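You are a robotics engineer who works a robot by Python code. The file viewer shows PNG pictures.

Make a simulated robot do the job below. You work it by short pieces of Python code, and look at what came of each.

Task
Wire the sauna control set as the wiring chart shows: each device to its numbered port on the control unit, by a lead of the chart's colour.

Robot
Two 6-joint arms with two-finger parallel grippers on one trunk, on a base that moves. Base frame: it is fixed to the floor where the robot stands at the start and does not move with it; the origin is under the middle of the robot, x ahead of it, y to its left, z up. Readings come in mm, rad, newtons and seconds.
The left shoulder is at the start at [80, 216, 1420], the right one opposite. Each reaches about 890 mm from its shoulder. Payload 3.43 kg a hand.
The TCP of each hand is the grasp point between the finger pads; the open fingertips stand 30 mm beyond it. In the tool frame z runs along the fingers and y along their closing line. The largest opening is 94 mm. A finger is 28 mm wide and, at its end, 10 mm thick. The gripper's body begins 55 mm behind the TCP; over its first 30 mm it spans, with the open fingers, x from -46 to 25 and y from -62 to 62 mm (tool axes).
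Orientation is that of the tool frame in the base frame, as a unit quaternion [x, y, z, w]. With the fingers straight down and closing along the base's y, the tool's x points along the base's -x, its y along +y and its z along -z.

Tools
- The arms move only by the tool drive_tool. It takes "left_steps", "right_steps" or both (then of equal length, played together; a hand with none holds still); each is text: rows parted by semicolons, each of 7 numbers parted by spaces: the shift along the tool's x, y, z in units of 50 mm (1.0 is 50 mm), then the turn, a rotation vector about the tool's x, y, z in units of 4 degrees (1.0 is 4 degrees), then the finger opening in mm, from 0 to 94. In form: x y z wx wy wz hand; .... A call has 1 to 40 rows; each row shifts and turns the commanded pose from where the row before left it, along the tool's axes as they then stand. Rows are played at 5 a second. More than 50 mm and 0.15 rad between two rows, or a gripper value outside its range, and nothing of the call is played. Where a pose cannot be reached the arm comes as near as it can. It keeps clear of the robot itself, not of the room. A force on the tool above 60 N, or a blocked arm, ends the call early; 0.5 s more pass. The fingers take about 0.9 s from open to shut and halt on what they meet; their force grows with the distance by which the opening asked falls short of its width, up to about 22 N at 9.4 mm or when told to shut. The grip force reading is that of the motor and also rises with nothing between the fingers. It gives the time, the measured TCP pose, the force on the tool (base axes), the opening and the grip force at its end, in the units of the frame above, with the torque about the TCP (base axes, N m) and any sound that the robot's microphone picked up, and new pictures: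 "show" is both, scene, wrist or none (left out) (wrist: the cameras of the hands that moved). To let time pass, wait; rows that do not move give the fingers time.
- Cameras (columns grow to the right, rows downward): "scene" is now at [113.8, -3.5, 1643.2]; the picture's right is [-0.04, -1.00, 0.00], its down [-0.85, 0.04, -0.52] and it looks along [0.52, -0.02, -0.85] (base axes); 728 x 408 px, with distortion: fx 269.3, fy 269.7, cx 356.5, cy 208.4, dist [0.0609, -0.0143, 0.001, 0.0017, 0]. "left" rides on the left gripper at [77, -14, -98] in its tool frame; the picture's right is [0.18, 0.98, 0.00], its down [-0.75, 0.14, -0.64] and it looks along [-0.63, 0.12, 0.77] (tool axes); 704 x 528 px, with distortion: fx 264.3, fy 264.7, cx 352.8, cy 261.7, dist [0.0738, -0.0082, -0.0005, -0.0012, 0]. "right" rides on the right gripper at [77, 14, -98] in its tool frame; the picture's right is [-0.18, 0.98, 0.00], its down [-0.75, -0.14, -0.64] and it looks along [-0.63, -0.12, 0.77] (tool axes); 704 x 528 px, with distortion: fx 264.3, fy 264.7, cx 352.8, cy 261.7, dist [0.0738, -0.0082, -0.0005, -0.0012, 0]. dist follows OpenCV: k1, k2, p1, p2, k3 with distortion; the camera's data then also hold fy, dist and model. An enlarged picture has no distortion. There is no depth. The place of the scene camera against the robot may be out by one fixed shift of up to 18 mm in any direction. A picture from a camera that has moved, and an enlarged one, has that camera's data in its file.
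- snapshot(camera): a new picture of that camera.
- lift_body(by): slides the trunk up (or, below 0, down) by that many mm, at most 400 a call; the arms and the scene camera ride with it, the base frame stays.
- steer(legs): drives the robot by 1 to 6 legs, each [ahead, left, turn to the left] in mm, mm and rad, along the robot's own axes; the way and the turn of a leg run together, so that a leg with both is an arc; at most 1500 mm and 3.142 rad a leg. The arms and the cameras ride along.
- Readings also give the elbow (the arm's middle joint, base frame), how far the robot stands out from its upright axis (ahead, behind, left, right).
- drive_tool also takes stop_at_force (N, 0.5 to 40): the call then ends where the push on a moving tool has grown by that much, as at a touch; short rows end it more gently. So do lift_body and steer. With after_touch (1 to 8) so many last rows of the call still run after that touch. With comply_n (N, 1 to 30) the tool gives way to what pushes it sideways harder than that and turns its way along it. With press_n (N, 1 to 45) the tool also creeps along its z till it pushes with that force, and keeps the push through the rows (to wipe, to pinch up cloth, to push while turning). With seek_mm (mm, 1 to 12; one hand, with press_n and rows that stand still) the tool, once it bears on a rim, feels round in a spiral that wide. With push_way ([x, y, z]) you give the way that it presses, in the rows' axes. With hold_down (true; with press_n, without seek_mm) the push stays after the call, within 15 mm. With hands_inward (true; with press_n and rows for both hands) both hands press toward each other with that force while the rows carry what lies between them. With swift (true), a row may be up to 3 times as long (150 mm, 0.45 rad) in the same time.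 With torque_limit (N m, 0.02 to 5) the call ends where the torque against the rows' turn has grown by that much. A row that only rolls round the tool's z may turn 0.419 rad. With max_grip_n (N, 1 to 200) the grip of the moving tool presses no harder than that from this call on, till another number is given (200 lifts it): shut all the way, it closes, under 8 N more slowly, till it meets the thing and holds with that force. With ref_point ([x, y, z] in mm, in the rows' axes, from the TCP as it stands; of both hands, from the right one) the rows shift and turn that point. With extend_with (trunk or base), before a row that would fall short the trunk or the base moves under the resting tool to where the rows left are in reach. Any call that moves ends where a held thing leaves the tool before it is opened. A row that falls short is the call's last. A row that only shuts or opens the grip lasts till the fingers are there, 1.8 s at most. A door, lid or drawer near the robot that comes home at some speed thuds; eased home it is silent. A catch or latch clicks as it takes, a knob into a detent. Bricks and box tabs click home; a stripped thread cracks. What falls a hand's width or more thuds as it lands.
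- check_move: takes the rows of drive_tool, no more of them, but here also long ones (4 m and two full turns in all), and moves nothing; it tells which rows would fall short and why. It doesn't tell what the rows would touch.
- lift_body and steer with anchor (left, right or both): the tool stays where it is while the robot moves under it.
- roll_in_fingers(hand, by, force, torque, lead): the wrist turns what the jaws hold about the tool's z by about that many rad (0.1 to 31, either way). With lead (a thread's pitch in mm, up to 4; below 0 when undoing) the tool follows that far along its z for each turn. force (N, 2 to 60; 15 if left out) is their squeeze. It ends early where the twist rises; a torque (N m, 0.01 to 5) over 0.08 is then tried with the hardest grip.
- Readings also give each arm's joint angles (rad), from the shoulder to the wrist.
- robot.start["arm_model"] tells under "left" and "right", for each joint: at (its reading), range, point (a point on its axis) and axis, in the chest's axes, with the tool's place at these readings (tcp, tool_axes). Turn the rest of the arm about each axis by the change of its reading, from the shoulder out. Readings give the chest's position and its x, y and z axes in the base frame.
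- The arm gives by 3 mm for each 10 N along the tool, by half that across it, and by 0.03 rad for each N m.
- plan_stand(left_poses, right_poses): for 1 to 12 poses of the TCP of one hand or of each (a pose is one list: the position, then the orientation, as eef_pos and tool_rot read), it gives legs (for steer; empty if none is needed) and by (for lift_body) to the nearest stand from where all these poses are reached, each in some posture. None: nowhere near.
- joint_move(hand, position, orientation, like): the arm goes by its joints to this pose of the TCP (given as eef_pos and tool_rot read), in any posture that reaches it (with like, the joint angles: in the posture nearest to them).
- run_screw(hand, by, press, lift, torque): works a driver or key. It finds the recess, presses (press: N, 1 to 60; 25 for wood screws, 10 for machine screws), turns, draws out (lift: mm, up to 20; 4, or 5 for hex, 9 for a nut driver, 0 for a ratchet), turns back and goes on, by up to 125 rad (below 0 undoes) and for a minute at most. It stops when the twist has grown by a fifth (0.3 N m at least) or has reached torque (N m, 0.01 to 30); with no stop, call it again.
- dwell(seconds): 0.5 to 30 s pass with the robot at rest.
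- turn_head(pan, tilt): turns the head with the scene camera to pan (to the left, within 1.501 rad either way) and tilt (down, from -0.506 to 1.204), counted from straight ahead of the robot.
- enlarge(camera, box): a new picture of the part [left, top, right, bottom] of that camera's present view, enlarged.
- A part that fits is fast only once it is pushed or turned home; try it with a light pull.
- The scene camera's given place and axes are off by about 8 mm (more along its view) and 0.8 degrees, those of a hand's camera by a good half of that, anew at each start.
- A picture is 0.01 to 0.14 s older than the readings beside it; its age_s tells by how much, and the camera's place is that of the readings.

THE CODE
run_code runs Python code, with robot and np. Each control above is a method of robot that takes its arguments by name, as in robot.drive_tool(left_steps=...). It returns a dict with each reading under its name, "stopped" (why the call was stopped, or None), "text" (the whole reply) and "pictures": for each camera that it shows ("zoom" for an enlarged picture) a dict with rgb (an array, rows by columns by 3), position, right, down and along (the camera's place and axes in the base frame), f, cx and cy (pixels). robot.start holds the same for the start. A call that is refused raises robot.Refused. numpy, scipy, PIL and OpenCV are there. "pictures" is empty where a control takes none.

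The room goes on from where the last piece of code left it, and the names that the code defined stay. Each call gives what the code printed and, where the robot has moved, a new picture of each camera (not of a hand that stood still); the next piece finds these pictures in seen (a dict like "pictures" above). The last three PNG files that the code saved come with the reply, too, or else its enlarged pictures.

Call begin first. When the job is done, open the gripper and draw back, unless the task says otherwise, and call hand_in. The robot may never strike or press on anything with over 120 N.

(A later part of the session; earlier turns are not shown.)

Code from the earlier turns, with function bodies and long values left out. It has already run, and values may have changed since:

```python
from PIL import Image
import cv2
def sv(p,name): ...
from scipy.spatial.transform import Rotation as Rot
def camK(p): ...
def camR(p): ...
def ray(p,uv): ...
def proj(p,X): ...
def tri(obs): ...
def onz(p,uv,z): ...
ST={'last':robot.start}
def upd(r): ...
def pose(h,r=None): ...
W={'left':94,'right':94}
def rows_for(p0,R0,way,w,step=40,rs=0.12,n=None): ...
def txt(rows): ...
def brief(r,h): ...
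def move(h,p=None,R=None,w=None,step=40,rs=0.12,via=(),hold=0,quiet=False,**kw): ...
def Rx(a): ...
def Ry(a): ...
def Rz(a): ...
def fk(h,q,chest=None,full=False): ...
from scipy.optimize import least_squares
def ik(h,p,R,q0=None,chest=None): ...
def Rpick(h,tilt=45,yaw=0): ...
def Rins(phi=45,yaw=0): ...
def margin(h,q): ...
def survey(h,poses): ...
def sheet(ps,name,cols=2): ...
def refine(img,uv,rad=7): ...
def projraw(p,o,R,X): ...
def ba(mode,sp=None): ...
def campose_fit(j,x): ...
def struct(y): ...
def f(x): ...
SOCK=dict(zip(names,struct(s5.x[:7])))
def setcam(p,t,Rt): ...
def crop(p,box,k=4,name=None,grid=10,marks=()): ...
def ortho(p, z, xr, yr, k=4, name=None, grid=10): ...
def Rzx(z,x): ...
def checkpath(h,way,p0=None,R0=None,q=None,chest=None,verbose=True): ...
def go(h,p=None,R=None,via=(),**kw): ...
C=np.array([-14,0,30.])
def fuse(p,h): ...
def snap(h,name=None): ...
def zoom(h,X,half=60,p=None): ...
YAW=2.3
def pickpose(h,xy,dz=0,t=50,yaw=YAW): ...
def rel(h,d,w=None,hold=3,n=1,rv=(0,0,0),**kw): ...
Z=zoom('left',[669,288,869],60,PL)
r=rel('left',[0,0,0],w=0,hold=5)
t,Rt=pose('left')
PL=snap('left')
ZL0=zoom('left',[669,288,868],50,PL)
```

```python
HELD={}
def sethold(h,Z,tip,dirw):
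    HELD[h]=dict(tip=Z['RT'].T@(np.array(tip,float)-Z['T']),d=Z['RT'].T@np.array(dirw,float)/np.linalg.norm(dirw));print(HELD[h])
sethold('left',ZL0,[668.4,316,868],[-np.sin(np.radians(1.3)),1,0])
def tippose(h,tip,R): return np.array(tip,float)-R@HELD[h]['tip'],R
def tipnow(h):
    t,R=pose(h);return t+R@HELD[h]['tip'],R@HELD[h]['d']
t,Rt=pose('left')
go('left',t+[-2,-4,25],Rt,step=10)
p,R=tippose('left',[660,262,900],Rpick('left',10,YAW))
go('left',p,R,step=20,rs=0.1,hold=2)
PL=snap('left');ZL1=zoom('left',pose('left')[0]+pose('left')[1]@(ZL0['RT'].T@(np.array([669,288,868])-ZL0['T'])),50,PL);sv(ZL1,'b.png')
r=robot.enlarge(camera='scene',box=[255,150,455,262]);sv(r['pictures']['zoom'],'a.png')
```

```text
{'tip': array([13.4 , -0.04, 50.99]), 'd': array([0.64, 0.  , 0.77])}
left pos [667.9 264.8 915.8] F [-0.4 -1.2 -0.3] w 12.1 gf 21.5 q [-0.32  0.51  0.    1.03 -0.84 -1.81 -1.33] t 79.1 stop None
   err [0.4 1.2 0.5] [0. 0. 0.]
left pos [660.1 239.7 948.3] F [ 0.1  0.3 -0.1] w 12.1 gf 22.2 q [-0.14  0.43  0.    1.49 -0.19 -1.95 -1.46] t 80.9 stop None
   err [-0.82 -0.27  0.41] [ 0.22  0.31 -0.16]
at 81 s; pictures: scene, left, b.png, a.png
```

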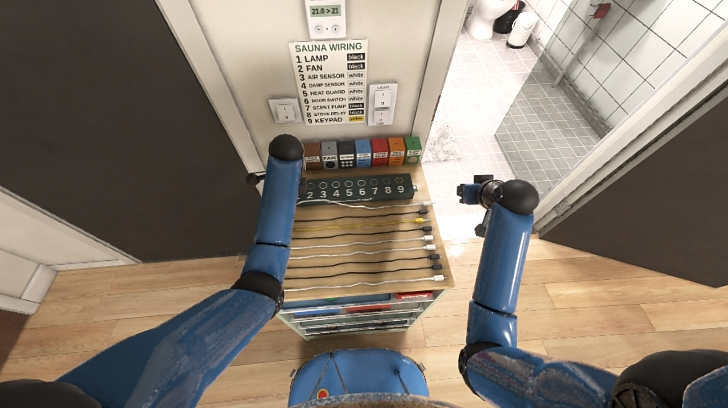

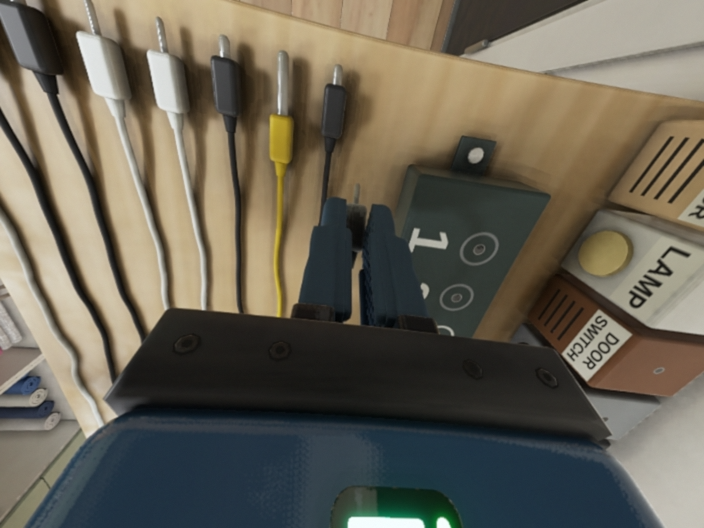

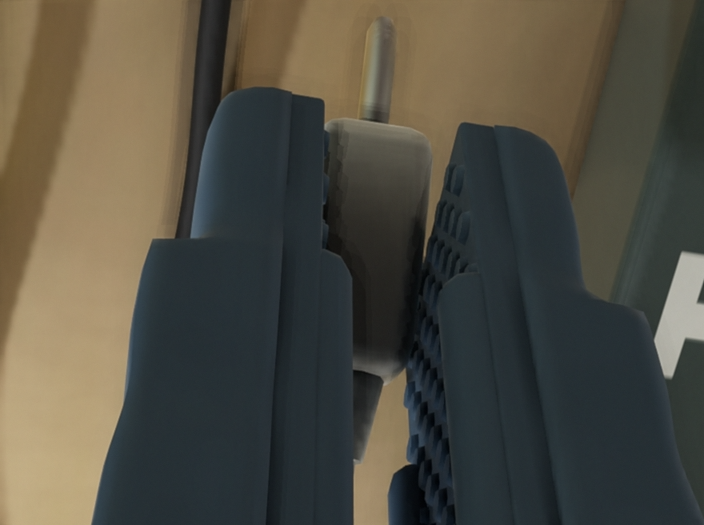

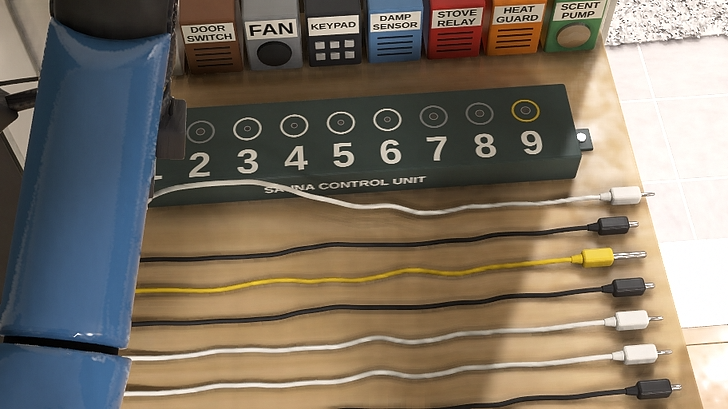

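```python
ZT=861.3
def pickpose(h,xy,dz=0,t=50,yaw=YAW):
    R=Rpick(h,t,yaw);return np.array([xy[0],xy[1],ZT+dz])-R@C,R
p,R=pickpose('right',(688,-156),55)
go('right',p,R,w=30,hold=2)
PR=snap('right');Z=zoom('right',[688,-168,868],60,PR)
ortho(Z,868,(650,730),(-215,-125),10,'a.png',5)
```

```text
right pos [ 686.5 -144.7  947.8] F [ 0.5 -1.  -0.1] w 29.9 gf 0.1 q [-0.32  0.54  0.    1.09 -0.86 -1.83 -1.43] t 85.8 stop None
   err [-0.94 -2.67  1.49] [ 0.25 -0.24  0.05]
at 86 s; pictures: scene, right, a.png
```

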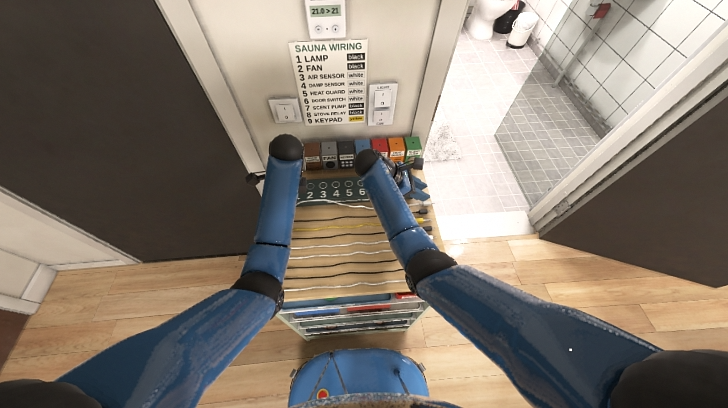

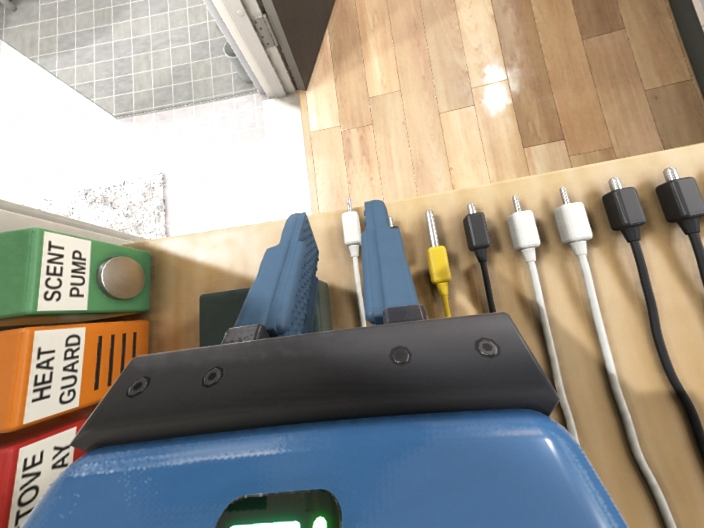

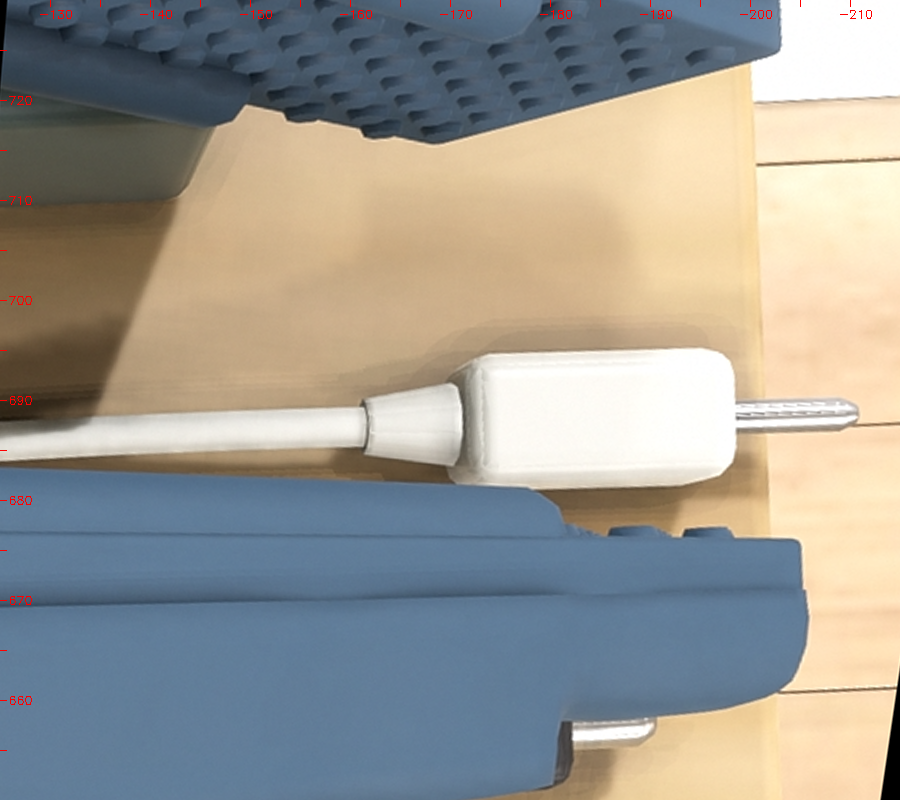

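```python
def pick(h,tip,yaw,back=35.3,w=18,t=50,dz=1.0):
    s=1 if h=='left' else -1;d=Rz(yaw)@np.array([0,s,0.]);xy=np.array(tip[:2])-back*d[:2]
    p,R=pickpose(h,xy,16,t,yaw);go(h,p,R,w=w,step=15,hold=1,quiet=True)
    P=snap(h);e=p-P['T'];print('hover err',e)
    dd=e+[0,0,dz-16]
    r=rel(h,dd,n=5,hold=0,stop_at_force=5,rv=np.degrees(Rot.from_matrix(R@P['RT'].T).as_rotvec()))
    t_,Rt=pose(h);print('corner',t_+Rt@C,'want',xy,ZT+dz,'F',r[h+'_wrist_force'],r['stopped'])
    if r['stopped'] and (t_+Rt@C)[2]>ZT+3: return None
    if r['stopped']: rel(h,[0,0,1],hold=1)
    r=rel(h,[0,0,0],w=0,hold=5);brief(r,h)
    P=snap(h);X=np.r_[xy+12*d[:2],868];Z=zoom(h,X,50,P)
    yr=(int(X[1]-35),int(X[1]+35));ortho(Z,868,(int(X[0]-20),int(X[0]+20)),yr,12,'a.png',5)
    return Z
ZR0=pick('right',[688.7,-210.7],1.8,w=17)
```

```text
hover err [-1.3  -1.38  0.43]
corner [ 686.12 -175.04  862.48] want [ 687.59 -175.42] 862.3 F [-0.3, -0.1, 0.8] None
right pos [ 686.4 -161.5  891.7] F [ 0.1 -0.3  1.8] w 12.1 gf 22.0 q [-0.29  0.56  0.    0.87 -0.84 -1.68 -1.3 ] t 89.9 stop None
at 90 s; pictures: scene, right, a.png
```

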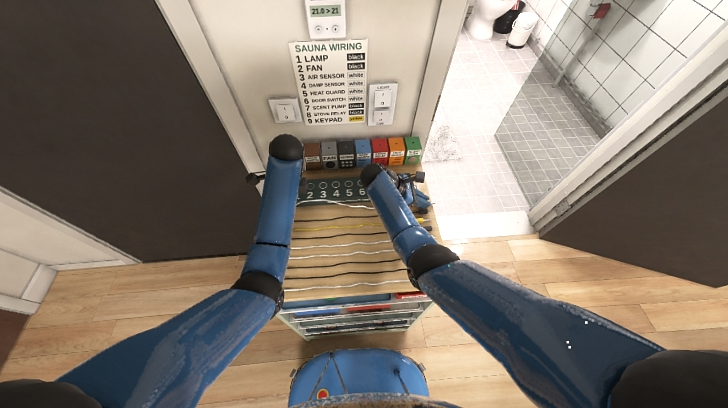

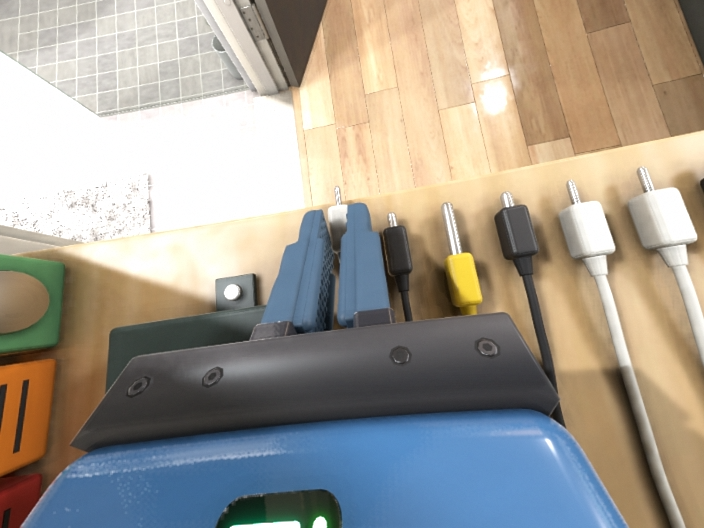

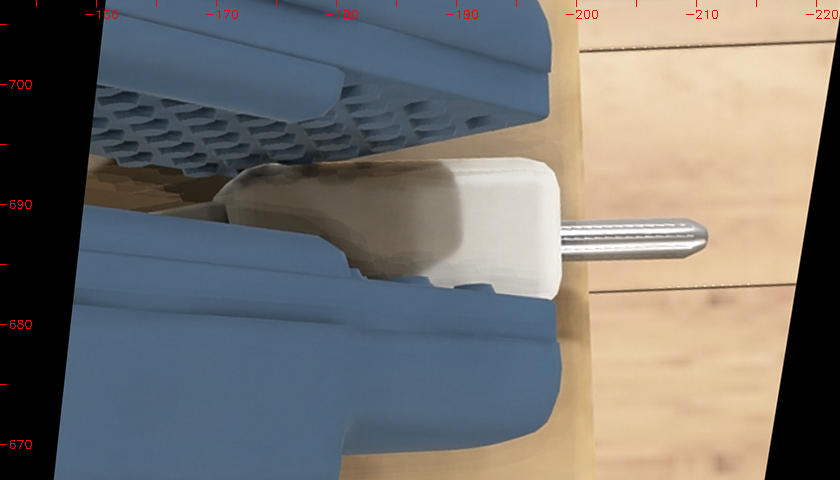

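```python
sethold('right',ZR0,[687.4,-211,868],[np.sin(np.radians(1.8)),-1,0])
def go2(wl,wr,step=35,rs=0.12,hold=1,**kw):
    # wl, wr: equal-length lists of (p,R)
    assert checkpath('left',wl) and checkpath('right',wr)
    pl,Rl=pose('left');pr,Rr=pose('right');rl=[];rr=[]
    for (a,A),(b,B) in zip(wl,wr):
        a=np.array(a,float);b=np.array(b,float)
        n=int(np.ceil(max(1,np.linalg.norm(a-pl)/step,np.linalg.norm(b-pr)/step,Rot.from_matrix(A@Rl.T).magnitude()/rs,Rot.from_matrix(B@Rr.T).magnitude()/rs)))
        rl+=rows_for(pl,Rl,[(a,A)],W['left'],n=n);rr+=rows_for(pr,Rr,[(b,B)],W['right'],n=n);pl,Rl,pr,Rr=a,A,b,B
    rl+=[[0]*6+[W['left']]]*hold;rr+=[[0]*6+[W['right']]]*hold
    while rl:
        r=upd(robot.drive_tool(left_steps=txt(rl[:40]),right_steps=txt(rr[:40]),**kw));rl=rl[40:];rr=rr[40:]
        if r['stopped']: break
    brief(r,'left');brief(r,'right')
    if np.linalg.norm(pose('left')[0]-pl)>8 or np.linalg.norm(pose('right')[0]-pr)>8: print(r['text'][-400:]);raise RuntimeError('short')
    return r
def scz(box=[255,110,455,262],name='c.png'):
    r=robot.enlarge(camera='scene',box=box);sv(r['pictures']['zoom'],name);return r['pictures']['zoom']
t,Rt=pose('right');go('right',t+[-2,12,30],Rt,step=12,quiet=True)
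RI=Rins(40,YAW)
go2([tippose('left',[690,255,925],Rpick('left',10,YAW)),tippose('left',[740,235,960],RI)],[tippose('right',[700,-150,925],Rpick('right',10,YAW)),tippose('right',[740,-70,960],RI)])
scz()
```

```text
{'tip': array([13.85,  0.5 , 53.5 ]), 'd': array([ 0.64, -0.  ,  0.77])}
left pos [ 717.5  235.3 1008.5] F [ 0.   0.2 -0.5] w 12.1 gf 22.2 q [-0.1   0.23  0.    1.83 -0.09 -1.37  0.14] t 95.7 stop None
right pos [ 713.4  -72.  1008.9] F [ 0.6 -0.8  0.7] w 12.1 gf 22.1 q [-0.2   0.24  0.    1.83 -0.1  -1.38  0.14] t 95.7 stop None
at 96 s; pictures: scene, right, left, c.png
```

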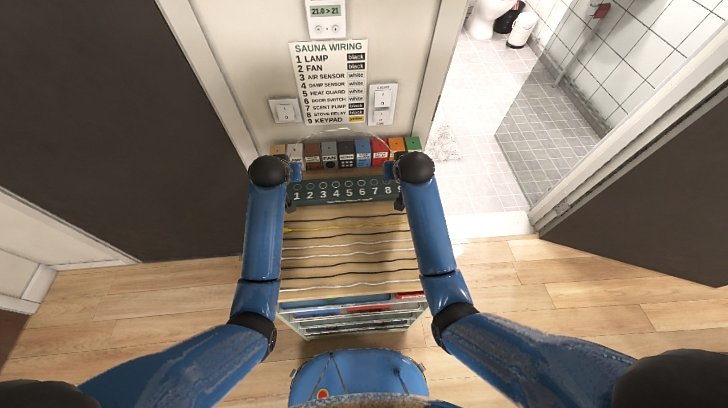

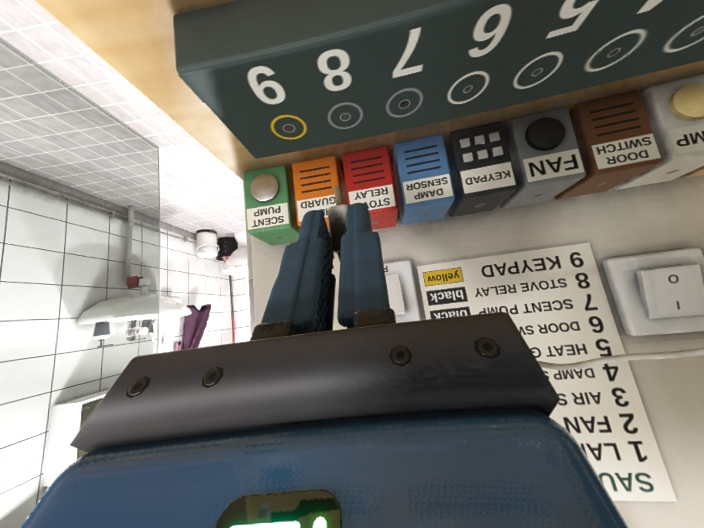

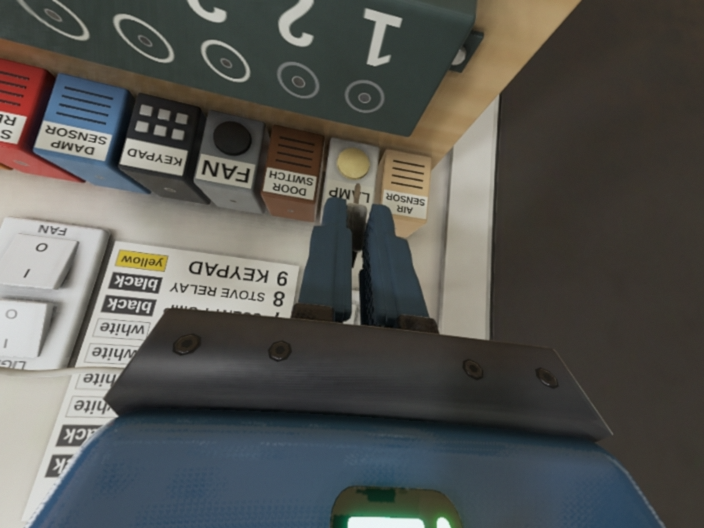

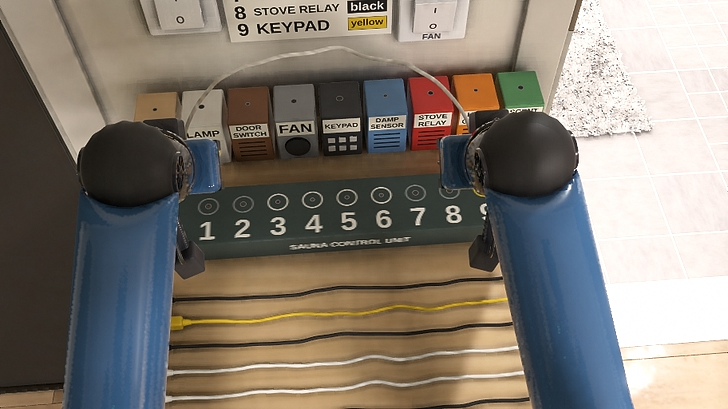

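```python
def Rfor(h,yaw):
    # orientation with the held plug pointing straight down
    R=Rins(40,yaw);d=R@HELD[h]['d'];ax=np.cross(d,[0,0,-1.])
    return Rot.from_rotvec(ax).as_matrix()@R
up=np.array([0,0,1.])
RR=Rfor('right',15);RL=Rfor('left',-25)
go2([tippose('left',[745,215,965],RL),tippose('left',[750,205,965],RL)],[tippose('right',[840,0,975],RR),tippose('right',SOCK['d6']+up*10,RR)],hold=2)
def look(h,sock,of=None,half=30,name=None):
    of=of or h
    P=snap(h);tip,d=tipnow(of)
    if of==h: tip=P['T']+P['RT']@HELD[h]['tip']
    Z=zoom(h,(tip+sock)/2+up*5,half,P);im=Z['rgb'].copy()
    for X,c in ((tip,(255,0,255)),(sock,(0,255,0)),(np.r_[tip[:2],sock[2]],(255,0,0))):
        u=proj(Z,X)[0];cv2.drawMarker(im,tuple(np.round(u).astype(int)),c,0,14,1)
    print(h,'tip',tip,'sock',sock,'px',proj(Z,tip)[0],proj(Z,sock)[0])
    if name: Image.fromarray(im).save(name)
    return Z,im
Za,_=look('right',SOCK['d6'],name='a.png');Zb,_=look('left',SOCK['d6'],'right',name='b.png')
```

```text
left pos [ 729.4  213.5 1011.1] F [ 0.5 -0.3 -0.9] w 12.1 gf 22.1 q [-0.01  0.29  0.    1.76  0.28 -1.41 -0.38] t 98.2 stop None
right pos [865.3   7.6 995. ] F [-0.5  0.1 -0.8] w 12.1 gf 21.8 q [-0.23  0.7   0.    1.03  0.03 -1.04 -0.04] t 98.2 stop None
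right tip [887.45  14.61 944.3 ] sock [887.62  13.7  935.42] px [363.95 255.65] [335.56 137.73]
left tip [887.78  14.57 944.99] sock [887.62  13.7  935.42] px [353.58 269.16] [359.92 207.16]
at 99 s; pictures: scene, right, left, a.png, b.png
```

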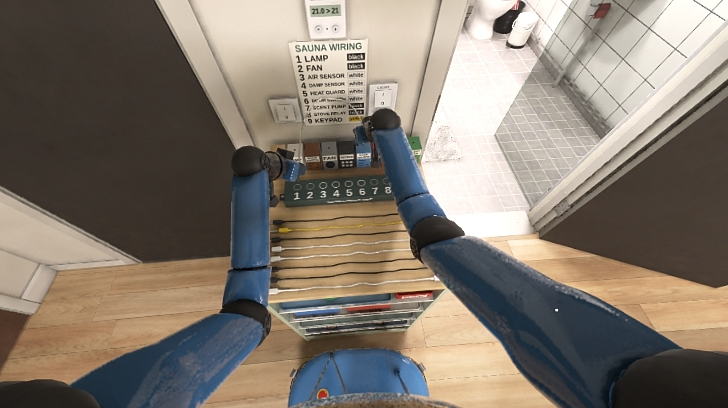

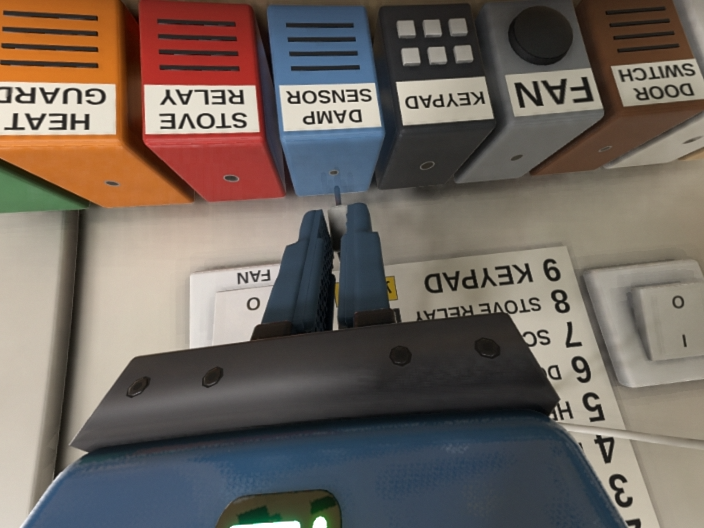

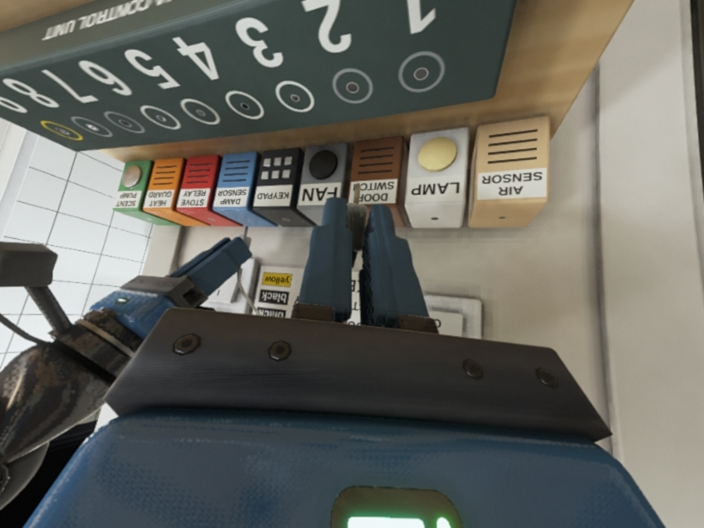

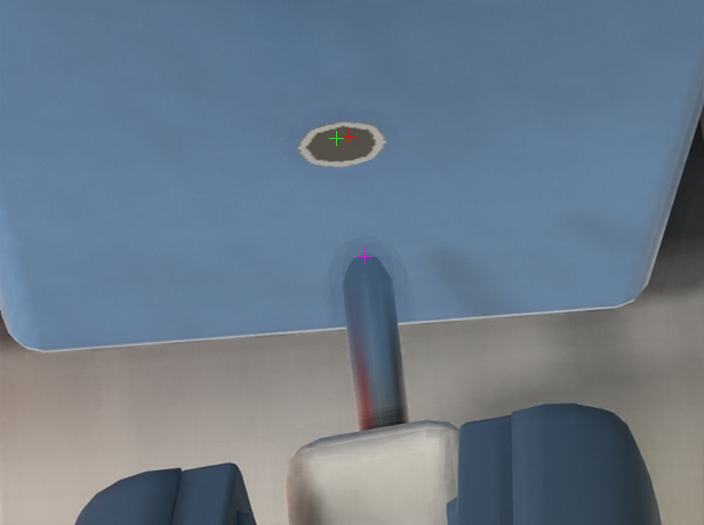

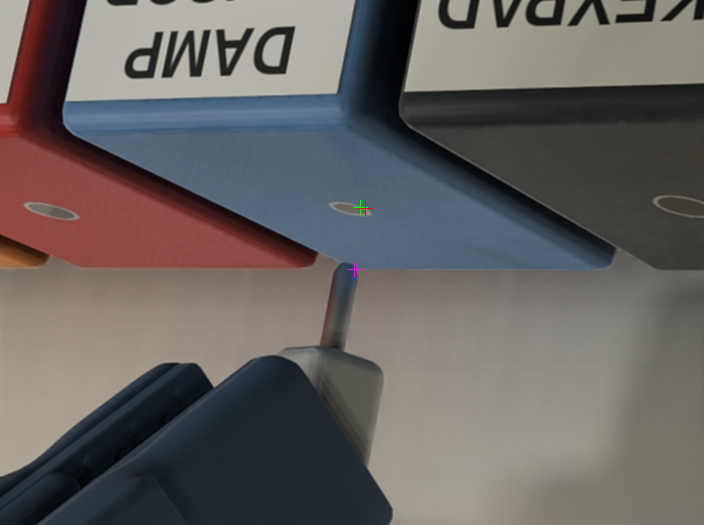

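```python
def stereo(sock,obs):
    f=lambda d: np.concatenate([proj(Z,sock+d)[0]-proj(Z,sock)[0]-(np.array(t,float)-np.array(s,float)) for Z,s,t in obs])
    s=least_squares(f,[0,0,8.]);print('tip-sock',s.x,'res',s.fun);return s.x
dl=stereo(SOCK['d6'],[(Za,(342,144),(364.5,254)),(Zb,(351,209),(346,262))])
r=rel('right',[-dl[0],-dl[1],-(dl[2]-3)],n=2,hold=2)
def push(h,dist,F,step=1.5):
    r=rel(h,[0,0,-dist],n=int(np.ceil(dist/step)),hold=0,stop_at_force=F)
    print('tip',tipnow(h)[0],'F',r[h+'_wrist_force'],'stop',(r['stopped'] or '')[:40],[l for l in r['text'].split('\n') if 'sound' in l or 'heard' in l or 'click' in l]);return r
r=push('right',10,6)
Za,_=look('right',SOCK['d6'],name='a.png');Zb,_=look('left',SOCK['d6'],'right',name='b.png')
```

```text
tip-sock [0.3  0.64 8.05] res [ 0.05  0.23 -0.1  -0.51]
tip [887.66  15.09 937.53] F [-1.5, -0.6, 1.5] stop stopped in row 7 (right hand): the force []
right tip [887.27  14.99 936.06] sock [887.62  13.7  935.42] px [355.05 195.15] [334.64 189.95]
left tip [887.66  15.09 937.53] sock [887.62  13.7  935.42] px [358.3  244.84] [352.95 231.2 ]
at 101 s; pictures: scene, right, a.png, b.png
```

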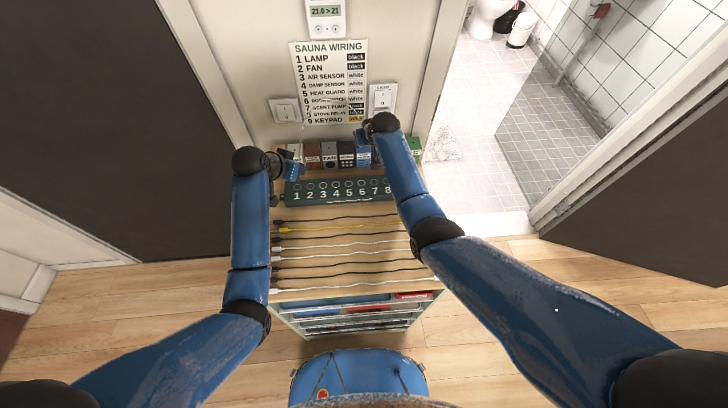

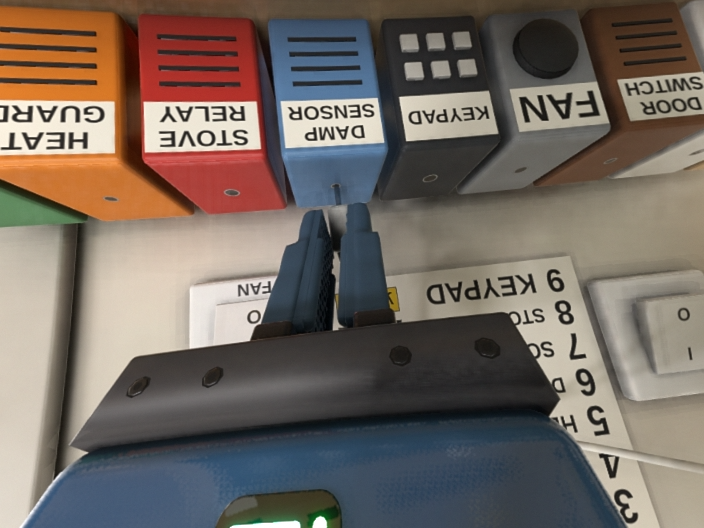

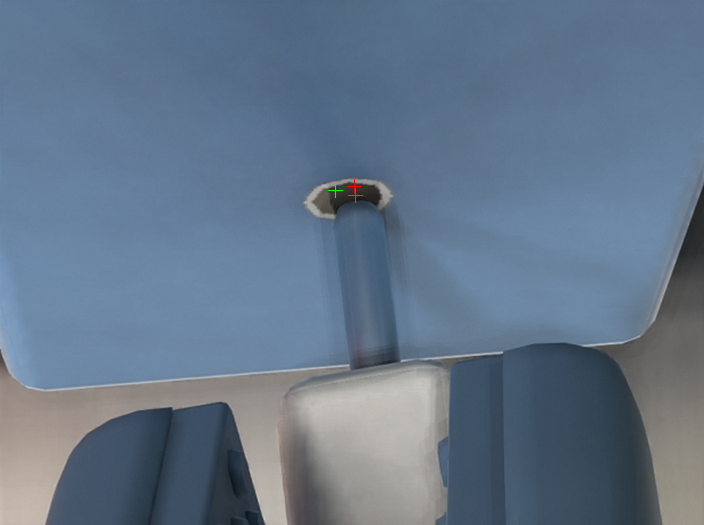

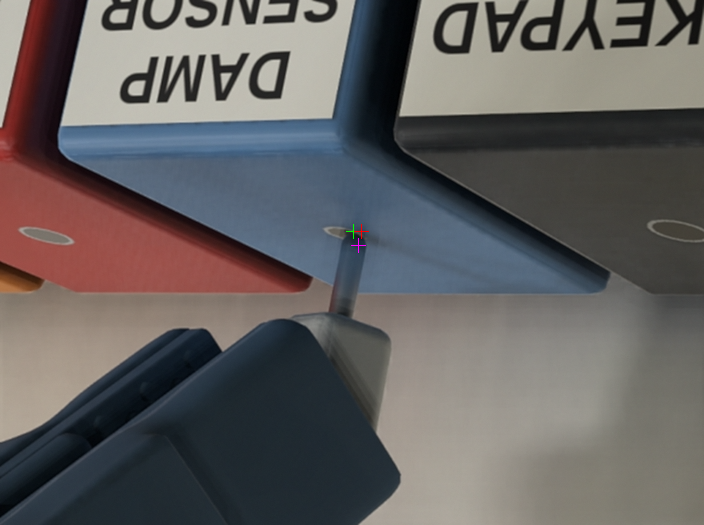

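```python
dl=stereo(SOCK['d6'],[(Za,(349,198),(359,201)),(Zb,(345,233),(354,233))])
r=rel('right',[-dl[0],-dl[1],0.5],n=1,hold=2)
Za,_=look('right',SOCK['d6'],name='b.png')
def extra(r): return [l for l in r['text'].split('\n') if ':' not in l or not any(l.startswith(k) for k in ('left','right','clock','trunk','robot','stands','chest','head'))]
def press(h,F,seek=None,rows=5,**kw):
    t,Rt=pose(h);pw=list(map(float,Rt.T@np.array([0,0,-1.])))
    if seek: kw['seek_mm']=seek
    r=upd(robot.drive_tool(**{h+'_steps':txt([[0]*6+[W[h]]]*rows)},press_n=F,push_way=pw,**kw))
    print('tip',tipnow(h)[0],'F',r[h+'_wrist_force'],'w',r[h+'_width'],'t',r['clock'],extra(r));return r
r=press('right',12,seek=2)
Za,_=look('right',SOCK['d6'],name='a.png');Zb,_=look('left',SOCK['d6'],'right',name='c.png')
```

```text
tip-sock [ 1.01  0.77 -0.29] res [-0.06 -0.27  0.1   0.62]
right tip [887.31  15.05 936.1 ] sock [887.62  13.7  935.42] px [355.05 195.15] [333.72 189.19]
tip [886.55  12.89 926.36] F [-1.0, -0.4, 1.1] w 12.1 t 105.5 ['the right tool went since the first touch: [-1.6, -0.3, -9.2]', 'stopped in row 5 (right hand): it sank and bears again, or is held from two sides; the commanded pose is now the measured one']
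right tip [886.33  13.2  926.41] sock [887.62  13.7  935.42] px [337.78 126.07] [358.5  258.99]
left tip [886.55  12.89 926.36] sock [887.62  13.7  935.42] px [356.15 206.7 ] [354.2  266.92]
at 106 s; pictures: scene, right, b.png, a.png, c.png
```

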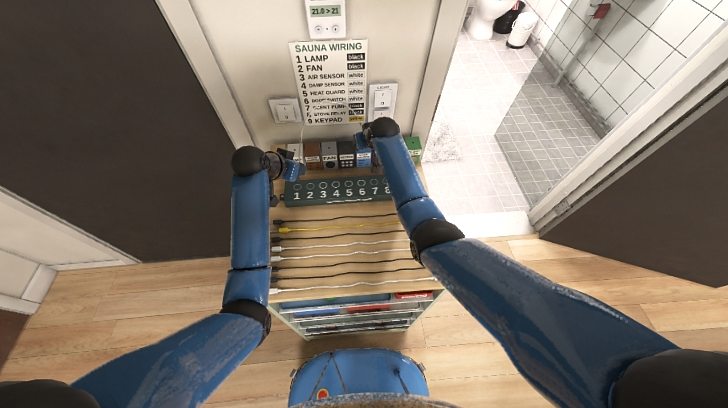

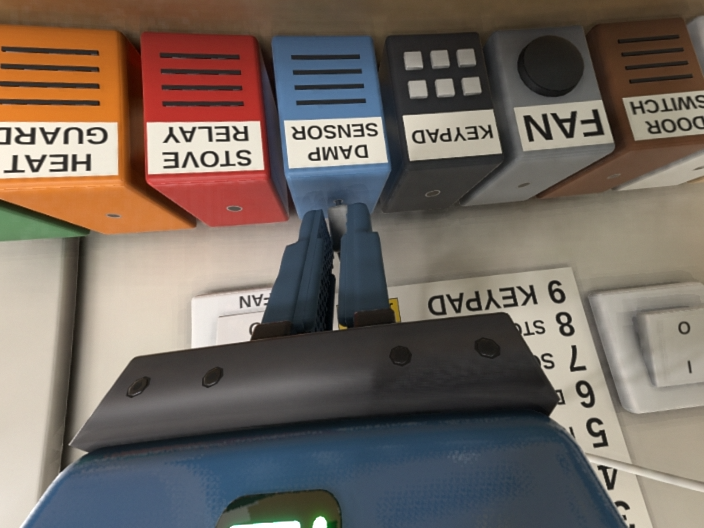

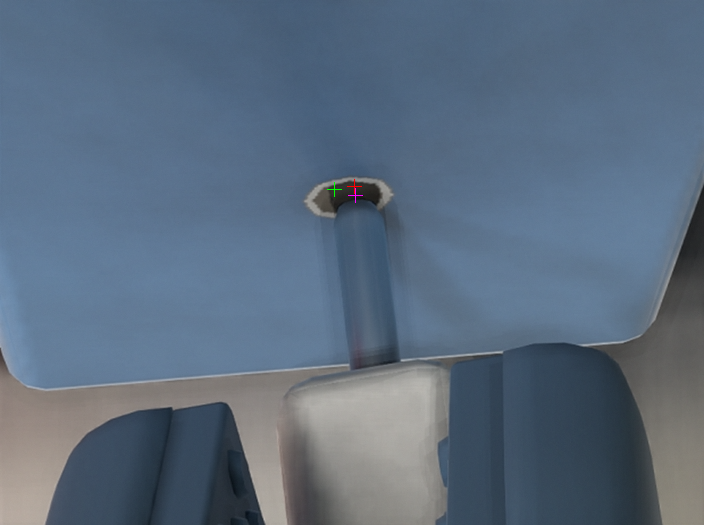

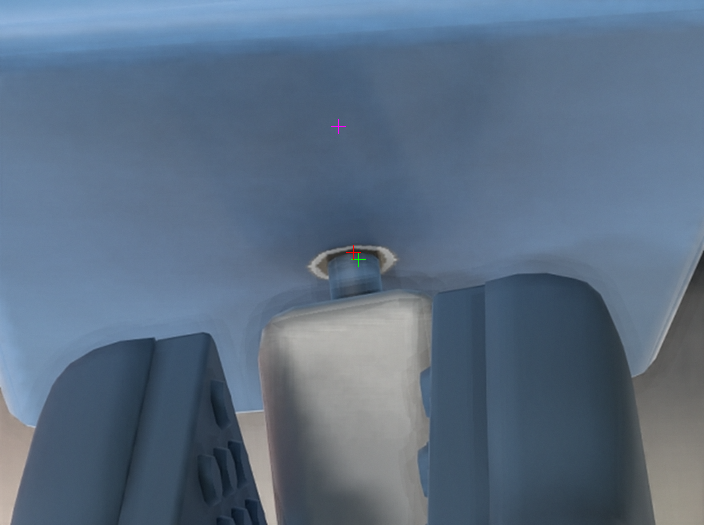

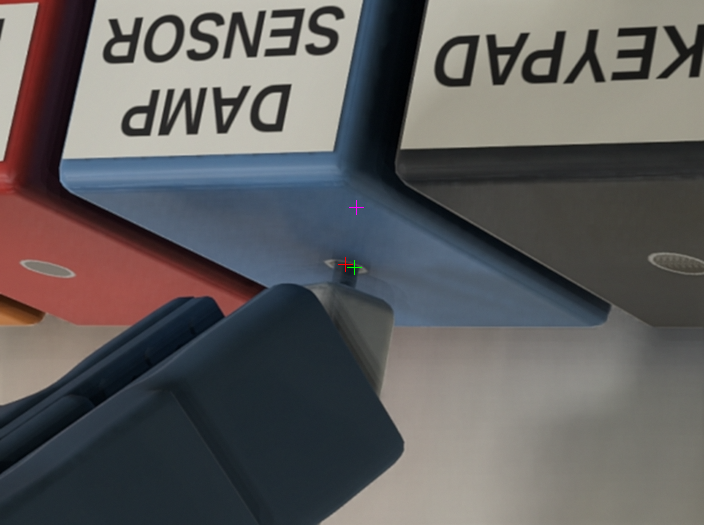

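```python
r=press('right',18,rows=8)
Za,_=look('right',SOCK['d6'],name='a.png');Zb,_=look('left',SOCK['d6'],'right',name='c.png')
```

```text
tip [888.48  14.45 922.15] F [-5.1, -1.9, 18.1] w 12.1 t 107.3 ['heard: snap']
right tip [888.06  14.94 921.88] sock [887.62  13.7  935.42] px [346.58  99.87] [351.55 289.91]
left tip [888.48  14.45 922.15] sock [887.62  13.7  935.42] px [371.46 196.72] [347.66 278.3 ]
at 107 s; pictures: scene, right, a.png, c.png
```

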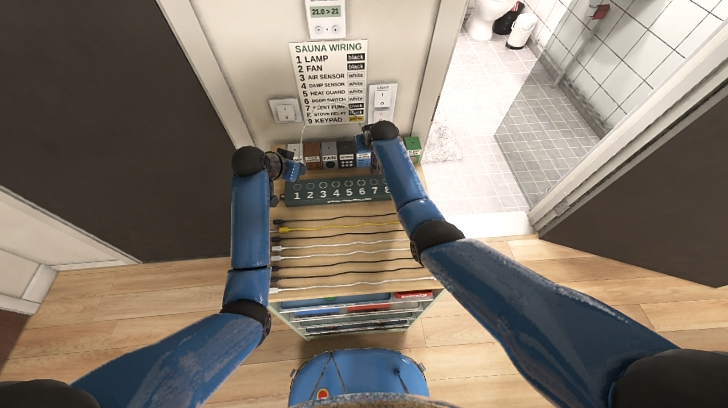

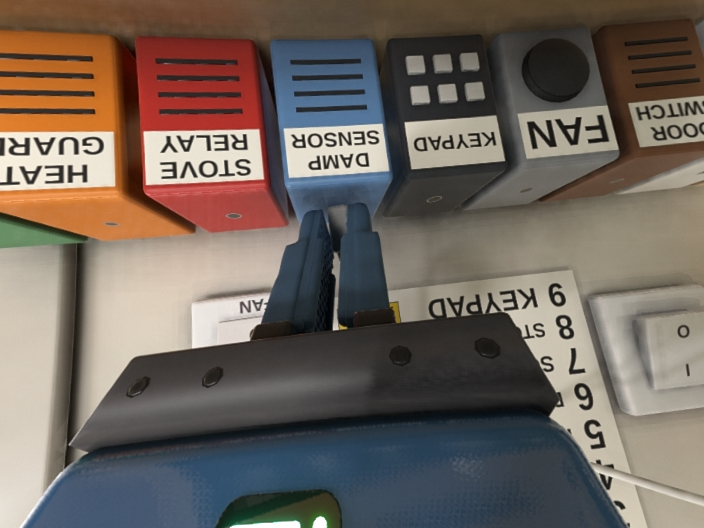

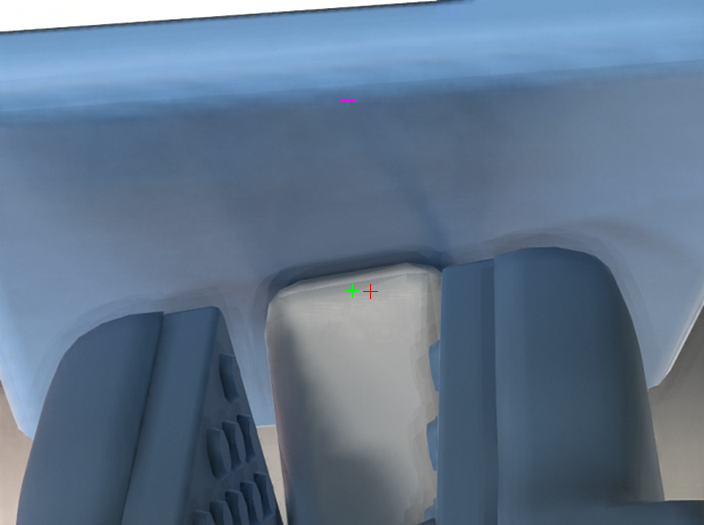

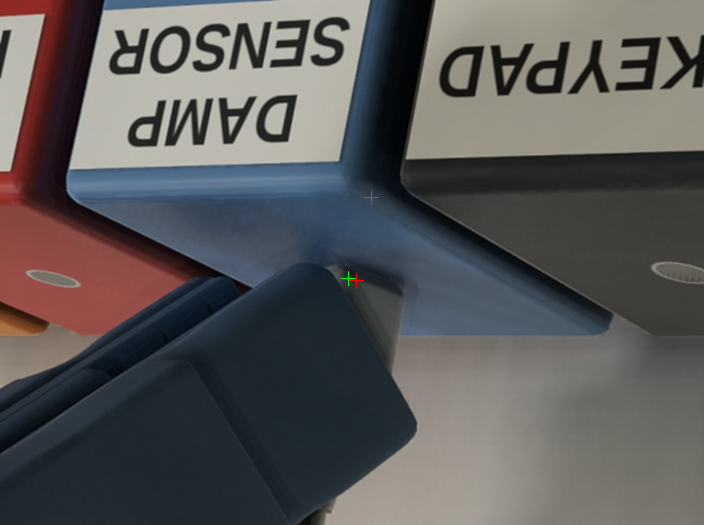

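```python
r=rel('right',[0,0,0],hold=3);print(r['right_wrist_force'],tipnow('right')[0])
for i in range(6):
    f=np.array(r['right_wrist_force'])
    if f[2]<-2: break
    r=rel('right',[f[0]*.12,f[1]*.12,max(0.6,f[2]*.15)],hold=3);print(r['right_wrist_force'],tipnow('right')[0],extra(r))
Za,_=look('right',SOCK['d6'],name='a.png')
```

```text
[-5.8, -1.6, 18.1] [888.62  14.36 922.21]
[-4.2, -1.9, 13.8] [888.39  14.39 922.18] []
[-3.7, 0.5, 11.6] [888.49  14.29 922.28] []
[-1.6, 0.6, 8.3] [888.39  14.29 922.24] []
[0.2, 1.1, 7.2] [888.37  14.27 922.17] []
[0.0, -1.0, 5.7] [888.39  14.25 922.27] []
[0.6, 0.3, 4.8] [888.4   14.24 922.32] []
right tip [888.53  14.25 921.99] sock [887.62  13.7  935.42] px [337.78 100.27] [352.68 284.48]
at 114 s; pictures: scene, a.png
```

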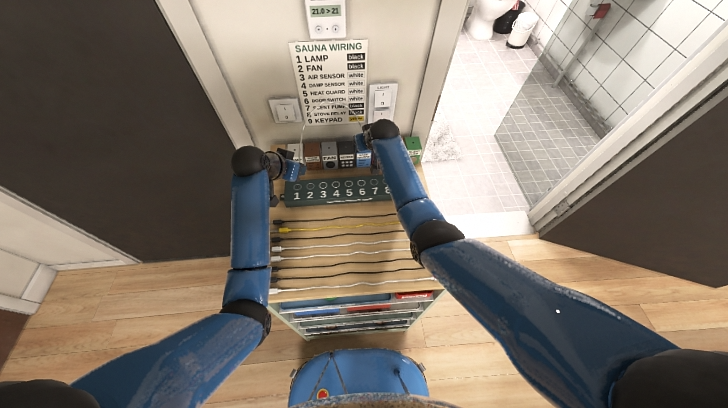

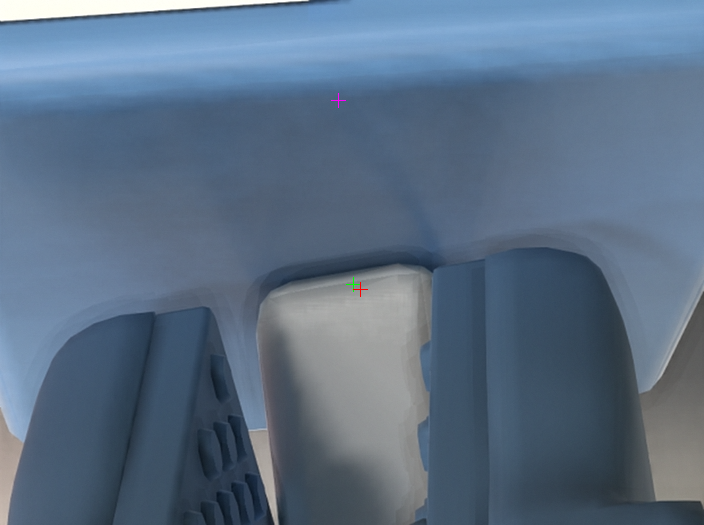

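```python
def unload(h,target=0.0,tol=0.9,it=6):
    for i in range(it):
        f=np.array(ST['last'][h+'_wrist_force']);e=f-[0,0,target]
        if i>0 and np.abs(e).max()<tol: break
        d=e*np.array([.25,.25,.55]);r=rel(h,d,n=max(1,int(np.linalg.norm(d)/4)),hold=3)
    print('unloaded F',ST['last'][h+'_wrist_force'],'tip',tipnow(h)[0],extra(ST['last']))
unload('right',-2.5)
unload('right',0)
r=rel('right',[0,0,0],w=24,hold=4);brief(r,'right')
t,Rt=pose('right')
r=go('right',t-Rt[:,2]*60,Rt,step=12,stop_at_force=4)
Za=zoom('right',SOCK['d6']+up*12,40);sv(Za,'a.png');scz()
```

```text
unloaded F [-0.5, -0.3, -0.7] tip [888.28  14.96 922.31] []
unloaded F [2.1, -1.0, 1.0] tip [888.26  14.89 922.2 ] []
right pos [864.8   8.3 971.3] F [-0.5  0.8 -0.7] w 24.1 gf 0.0 q [-0.23  0.69  0.    0.98  0.02 -0.95 -0.04] t 126.0 stop None
right pos [ 827.5   -3.5 1017.1] F [-0.1  0.4  0.7] w 24.1 gf 0.0 q [-0.23  0.57  0.    1.33  0.02 -1.19 -0.04] t 128.8 stop None
   err [ 0.7  -1.74  0.47] [0. 0. 0.]
at 129 s; pictures: scene, right, a.png, c.png
```

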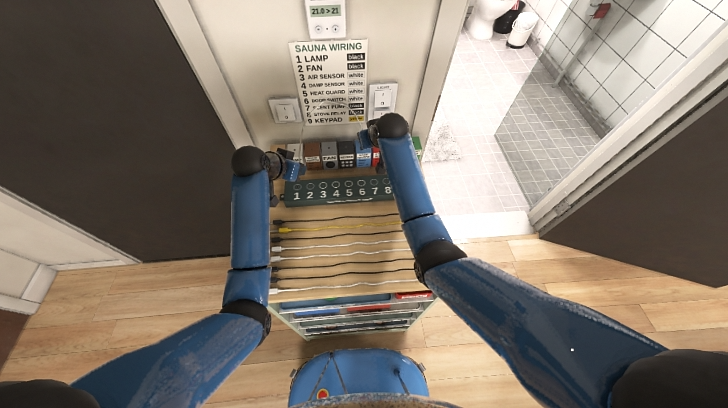

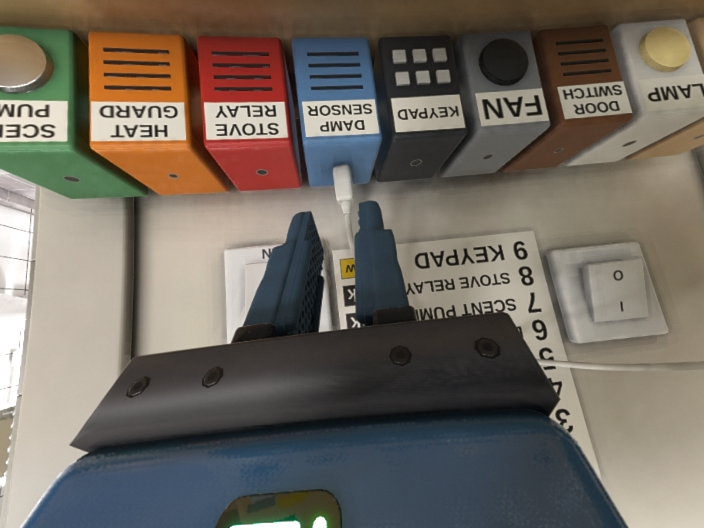

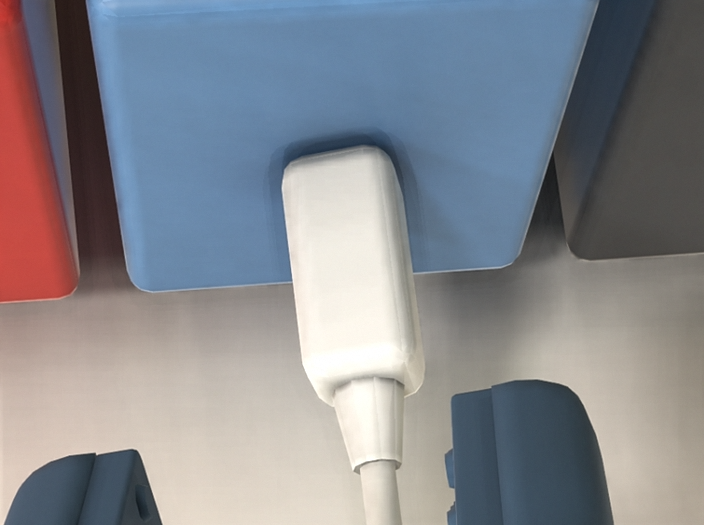

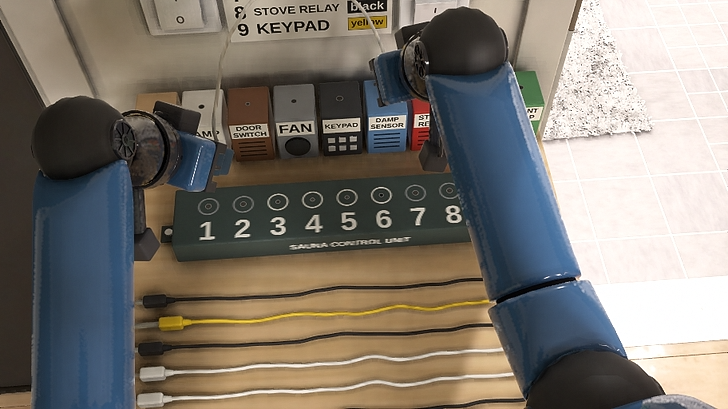

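```python
go('right',[730,-110,1010],Rins(35,55),via=[([770,-40,1040],Rins(40,20))],w=30,quiet=True)
RL=Rfor('left',-10)
p,R=tippose('left',SOCK['p4']+up*8,RL)
go('left',p,R,via=[(p+[0,10,45],R)],step=25,hold=2)
Za,_=look('left',SOCK['p4'],name='a.png');Zb,_=look('right',SOCK['p4'],'left',name='b.png');scz([255,80,455,232])
```

```text
left pos [733.6 112.7 952.7] F [ 0.3 -0.1  0. ] w 12.1 gf 21.4 q [-0.3   0.29  0.    1.58 -0.09 -1.17  0.14] t 132.5 stop None
   err [-0.47  0.12  0.59] [-0.15 -0.18  0.16]
left tip [755.47 109.13 904.52] sock [756.19 108.58 896.42] px [357.72 253.28] [362.96 145.22]
right tip [755.88 108.64 905.09] sock [756.19 108.58 896.42] px [360.24 266.12] [345.85 211.42]
at 133 s; pictures: scene, right, left, a.png, b.png, c.png
```

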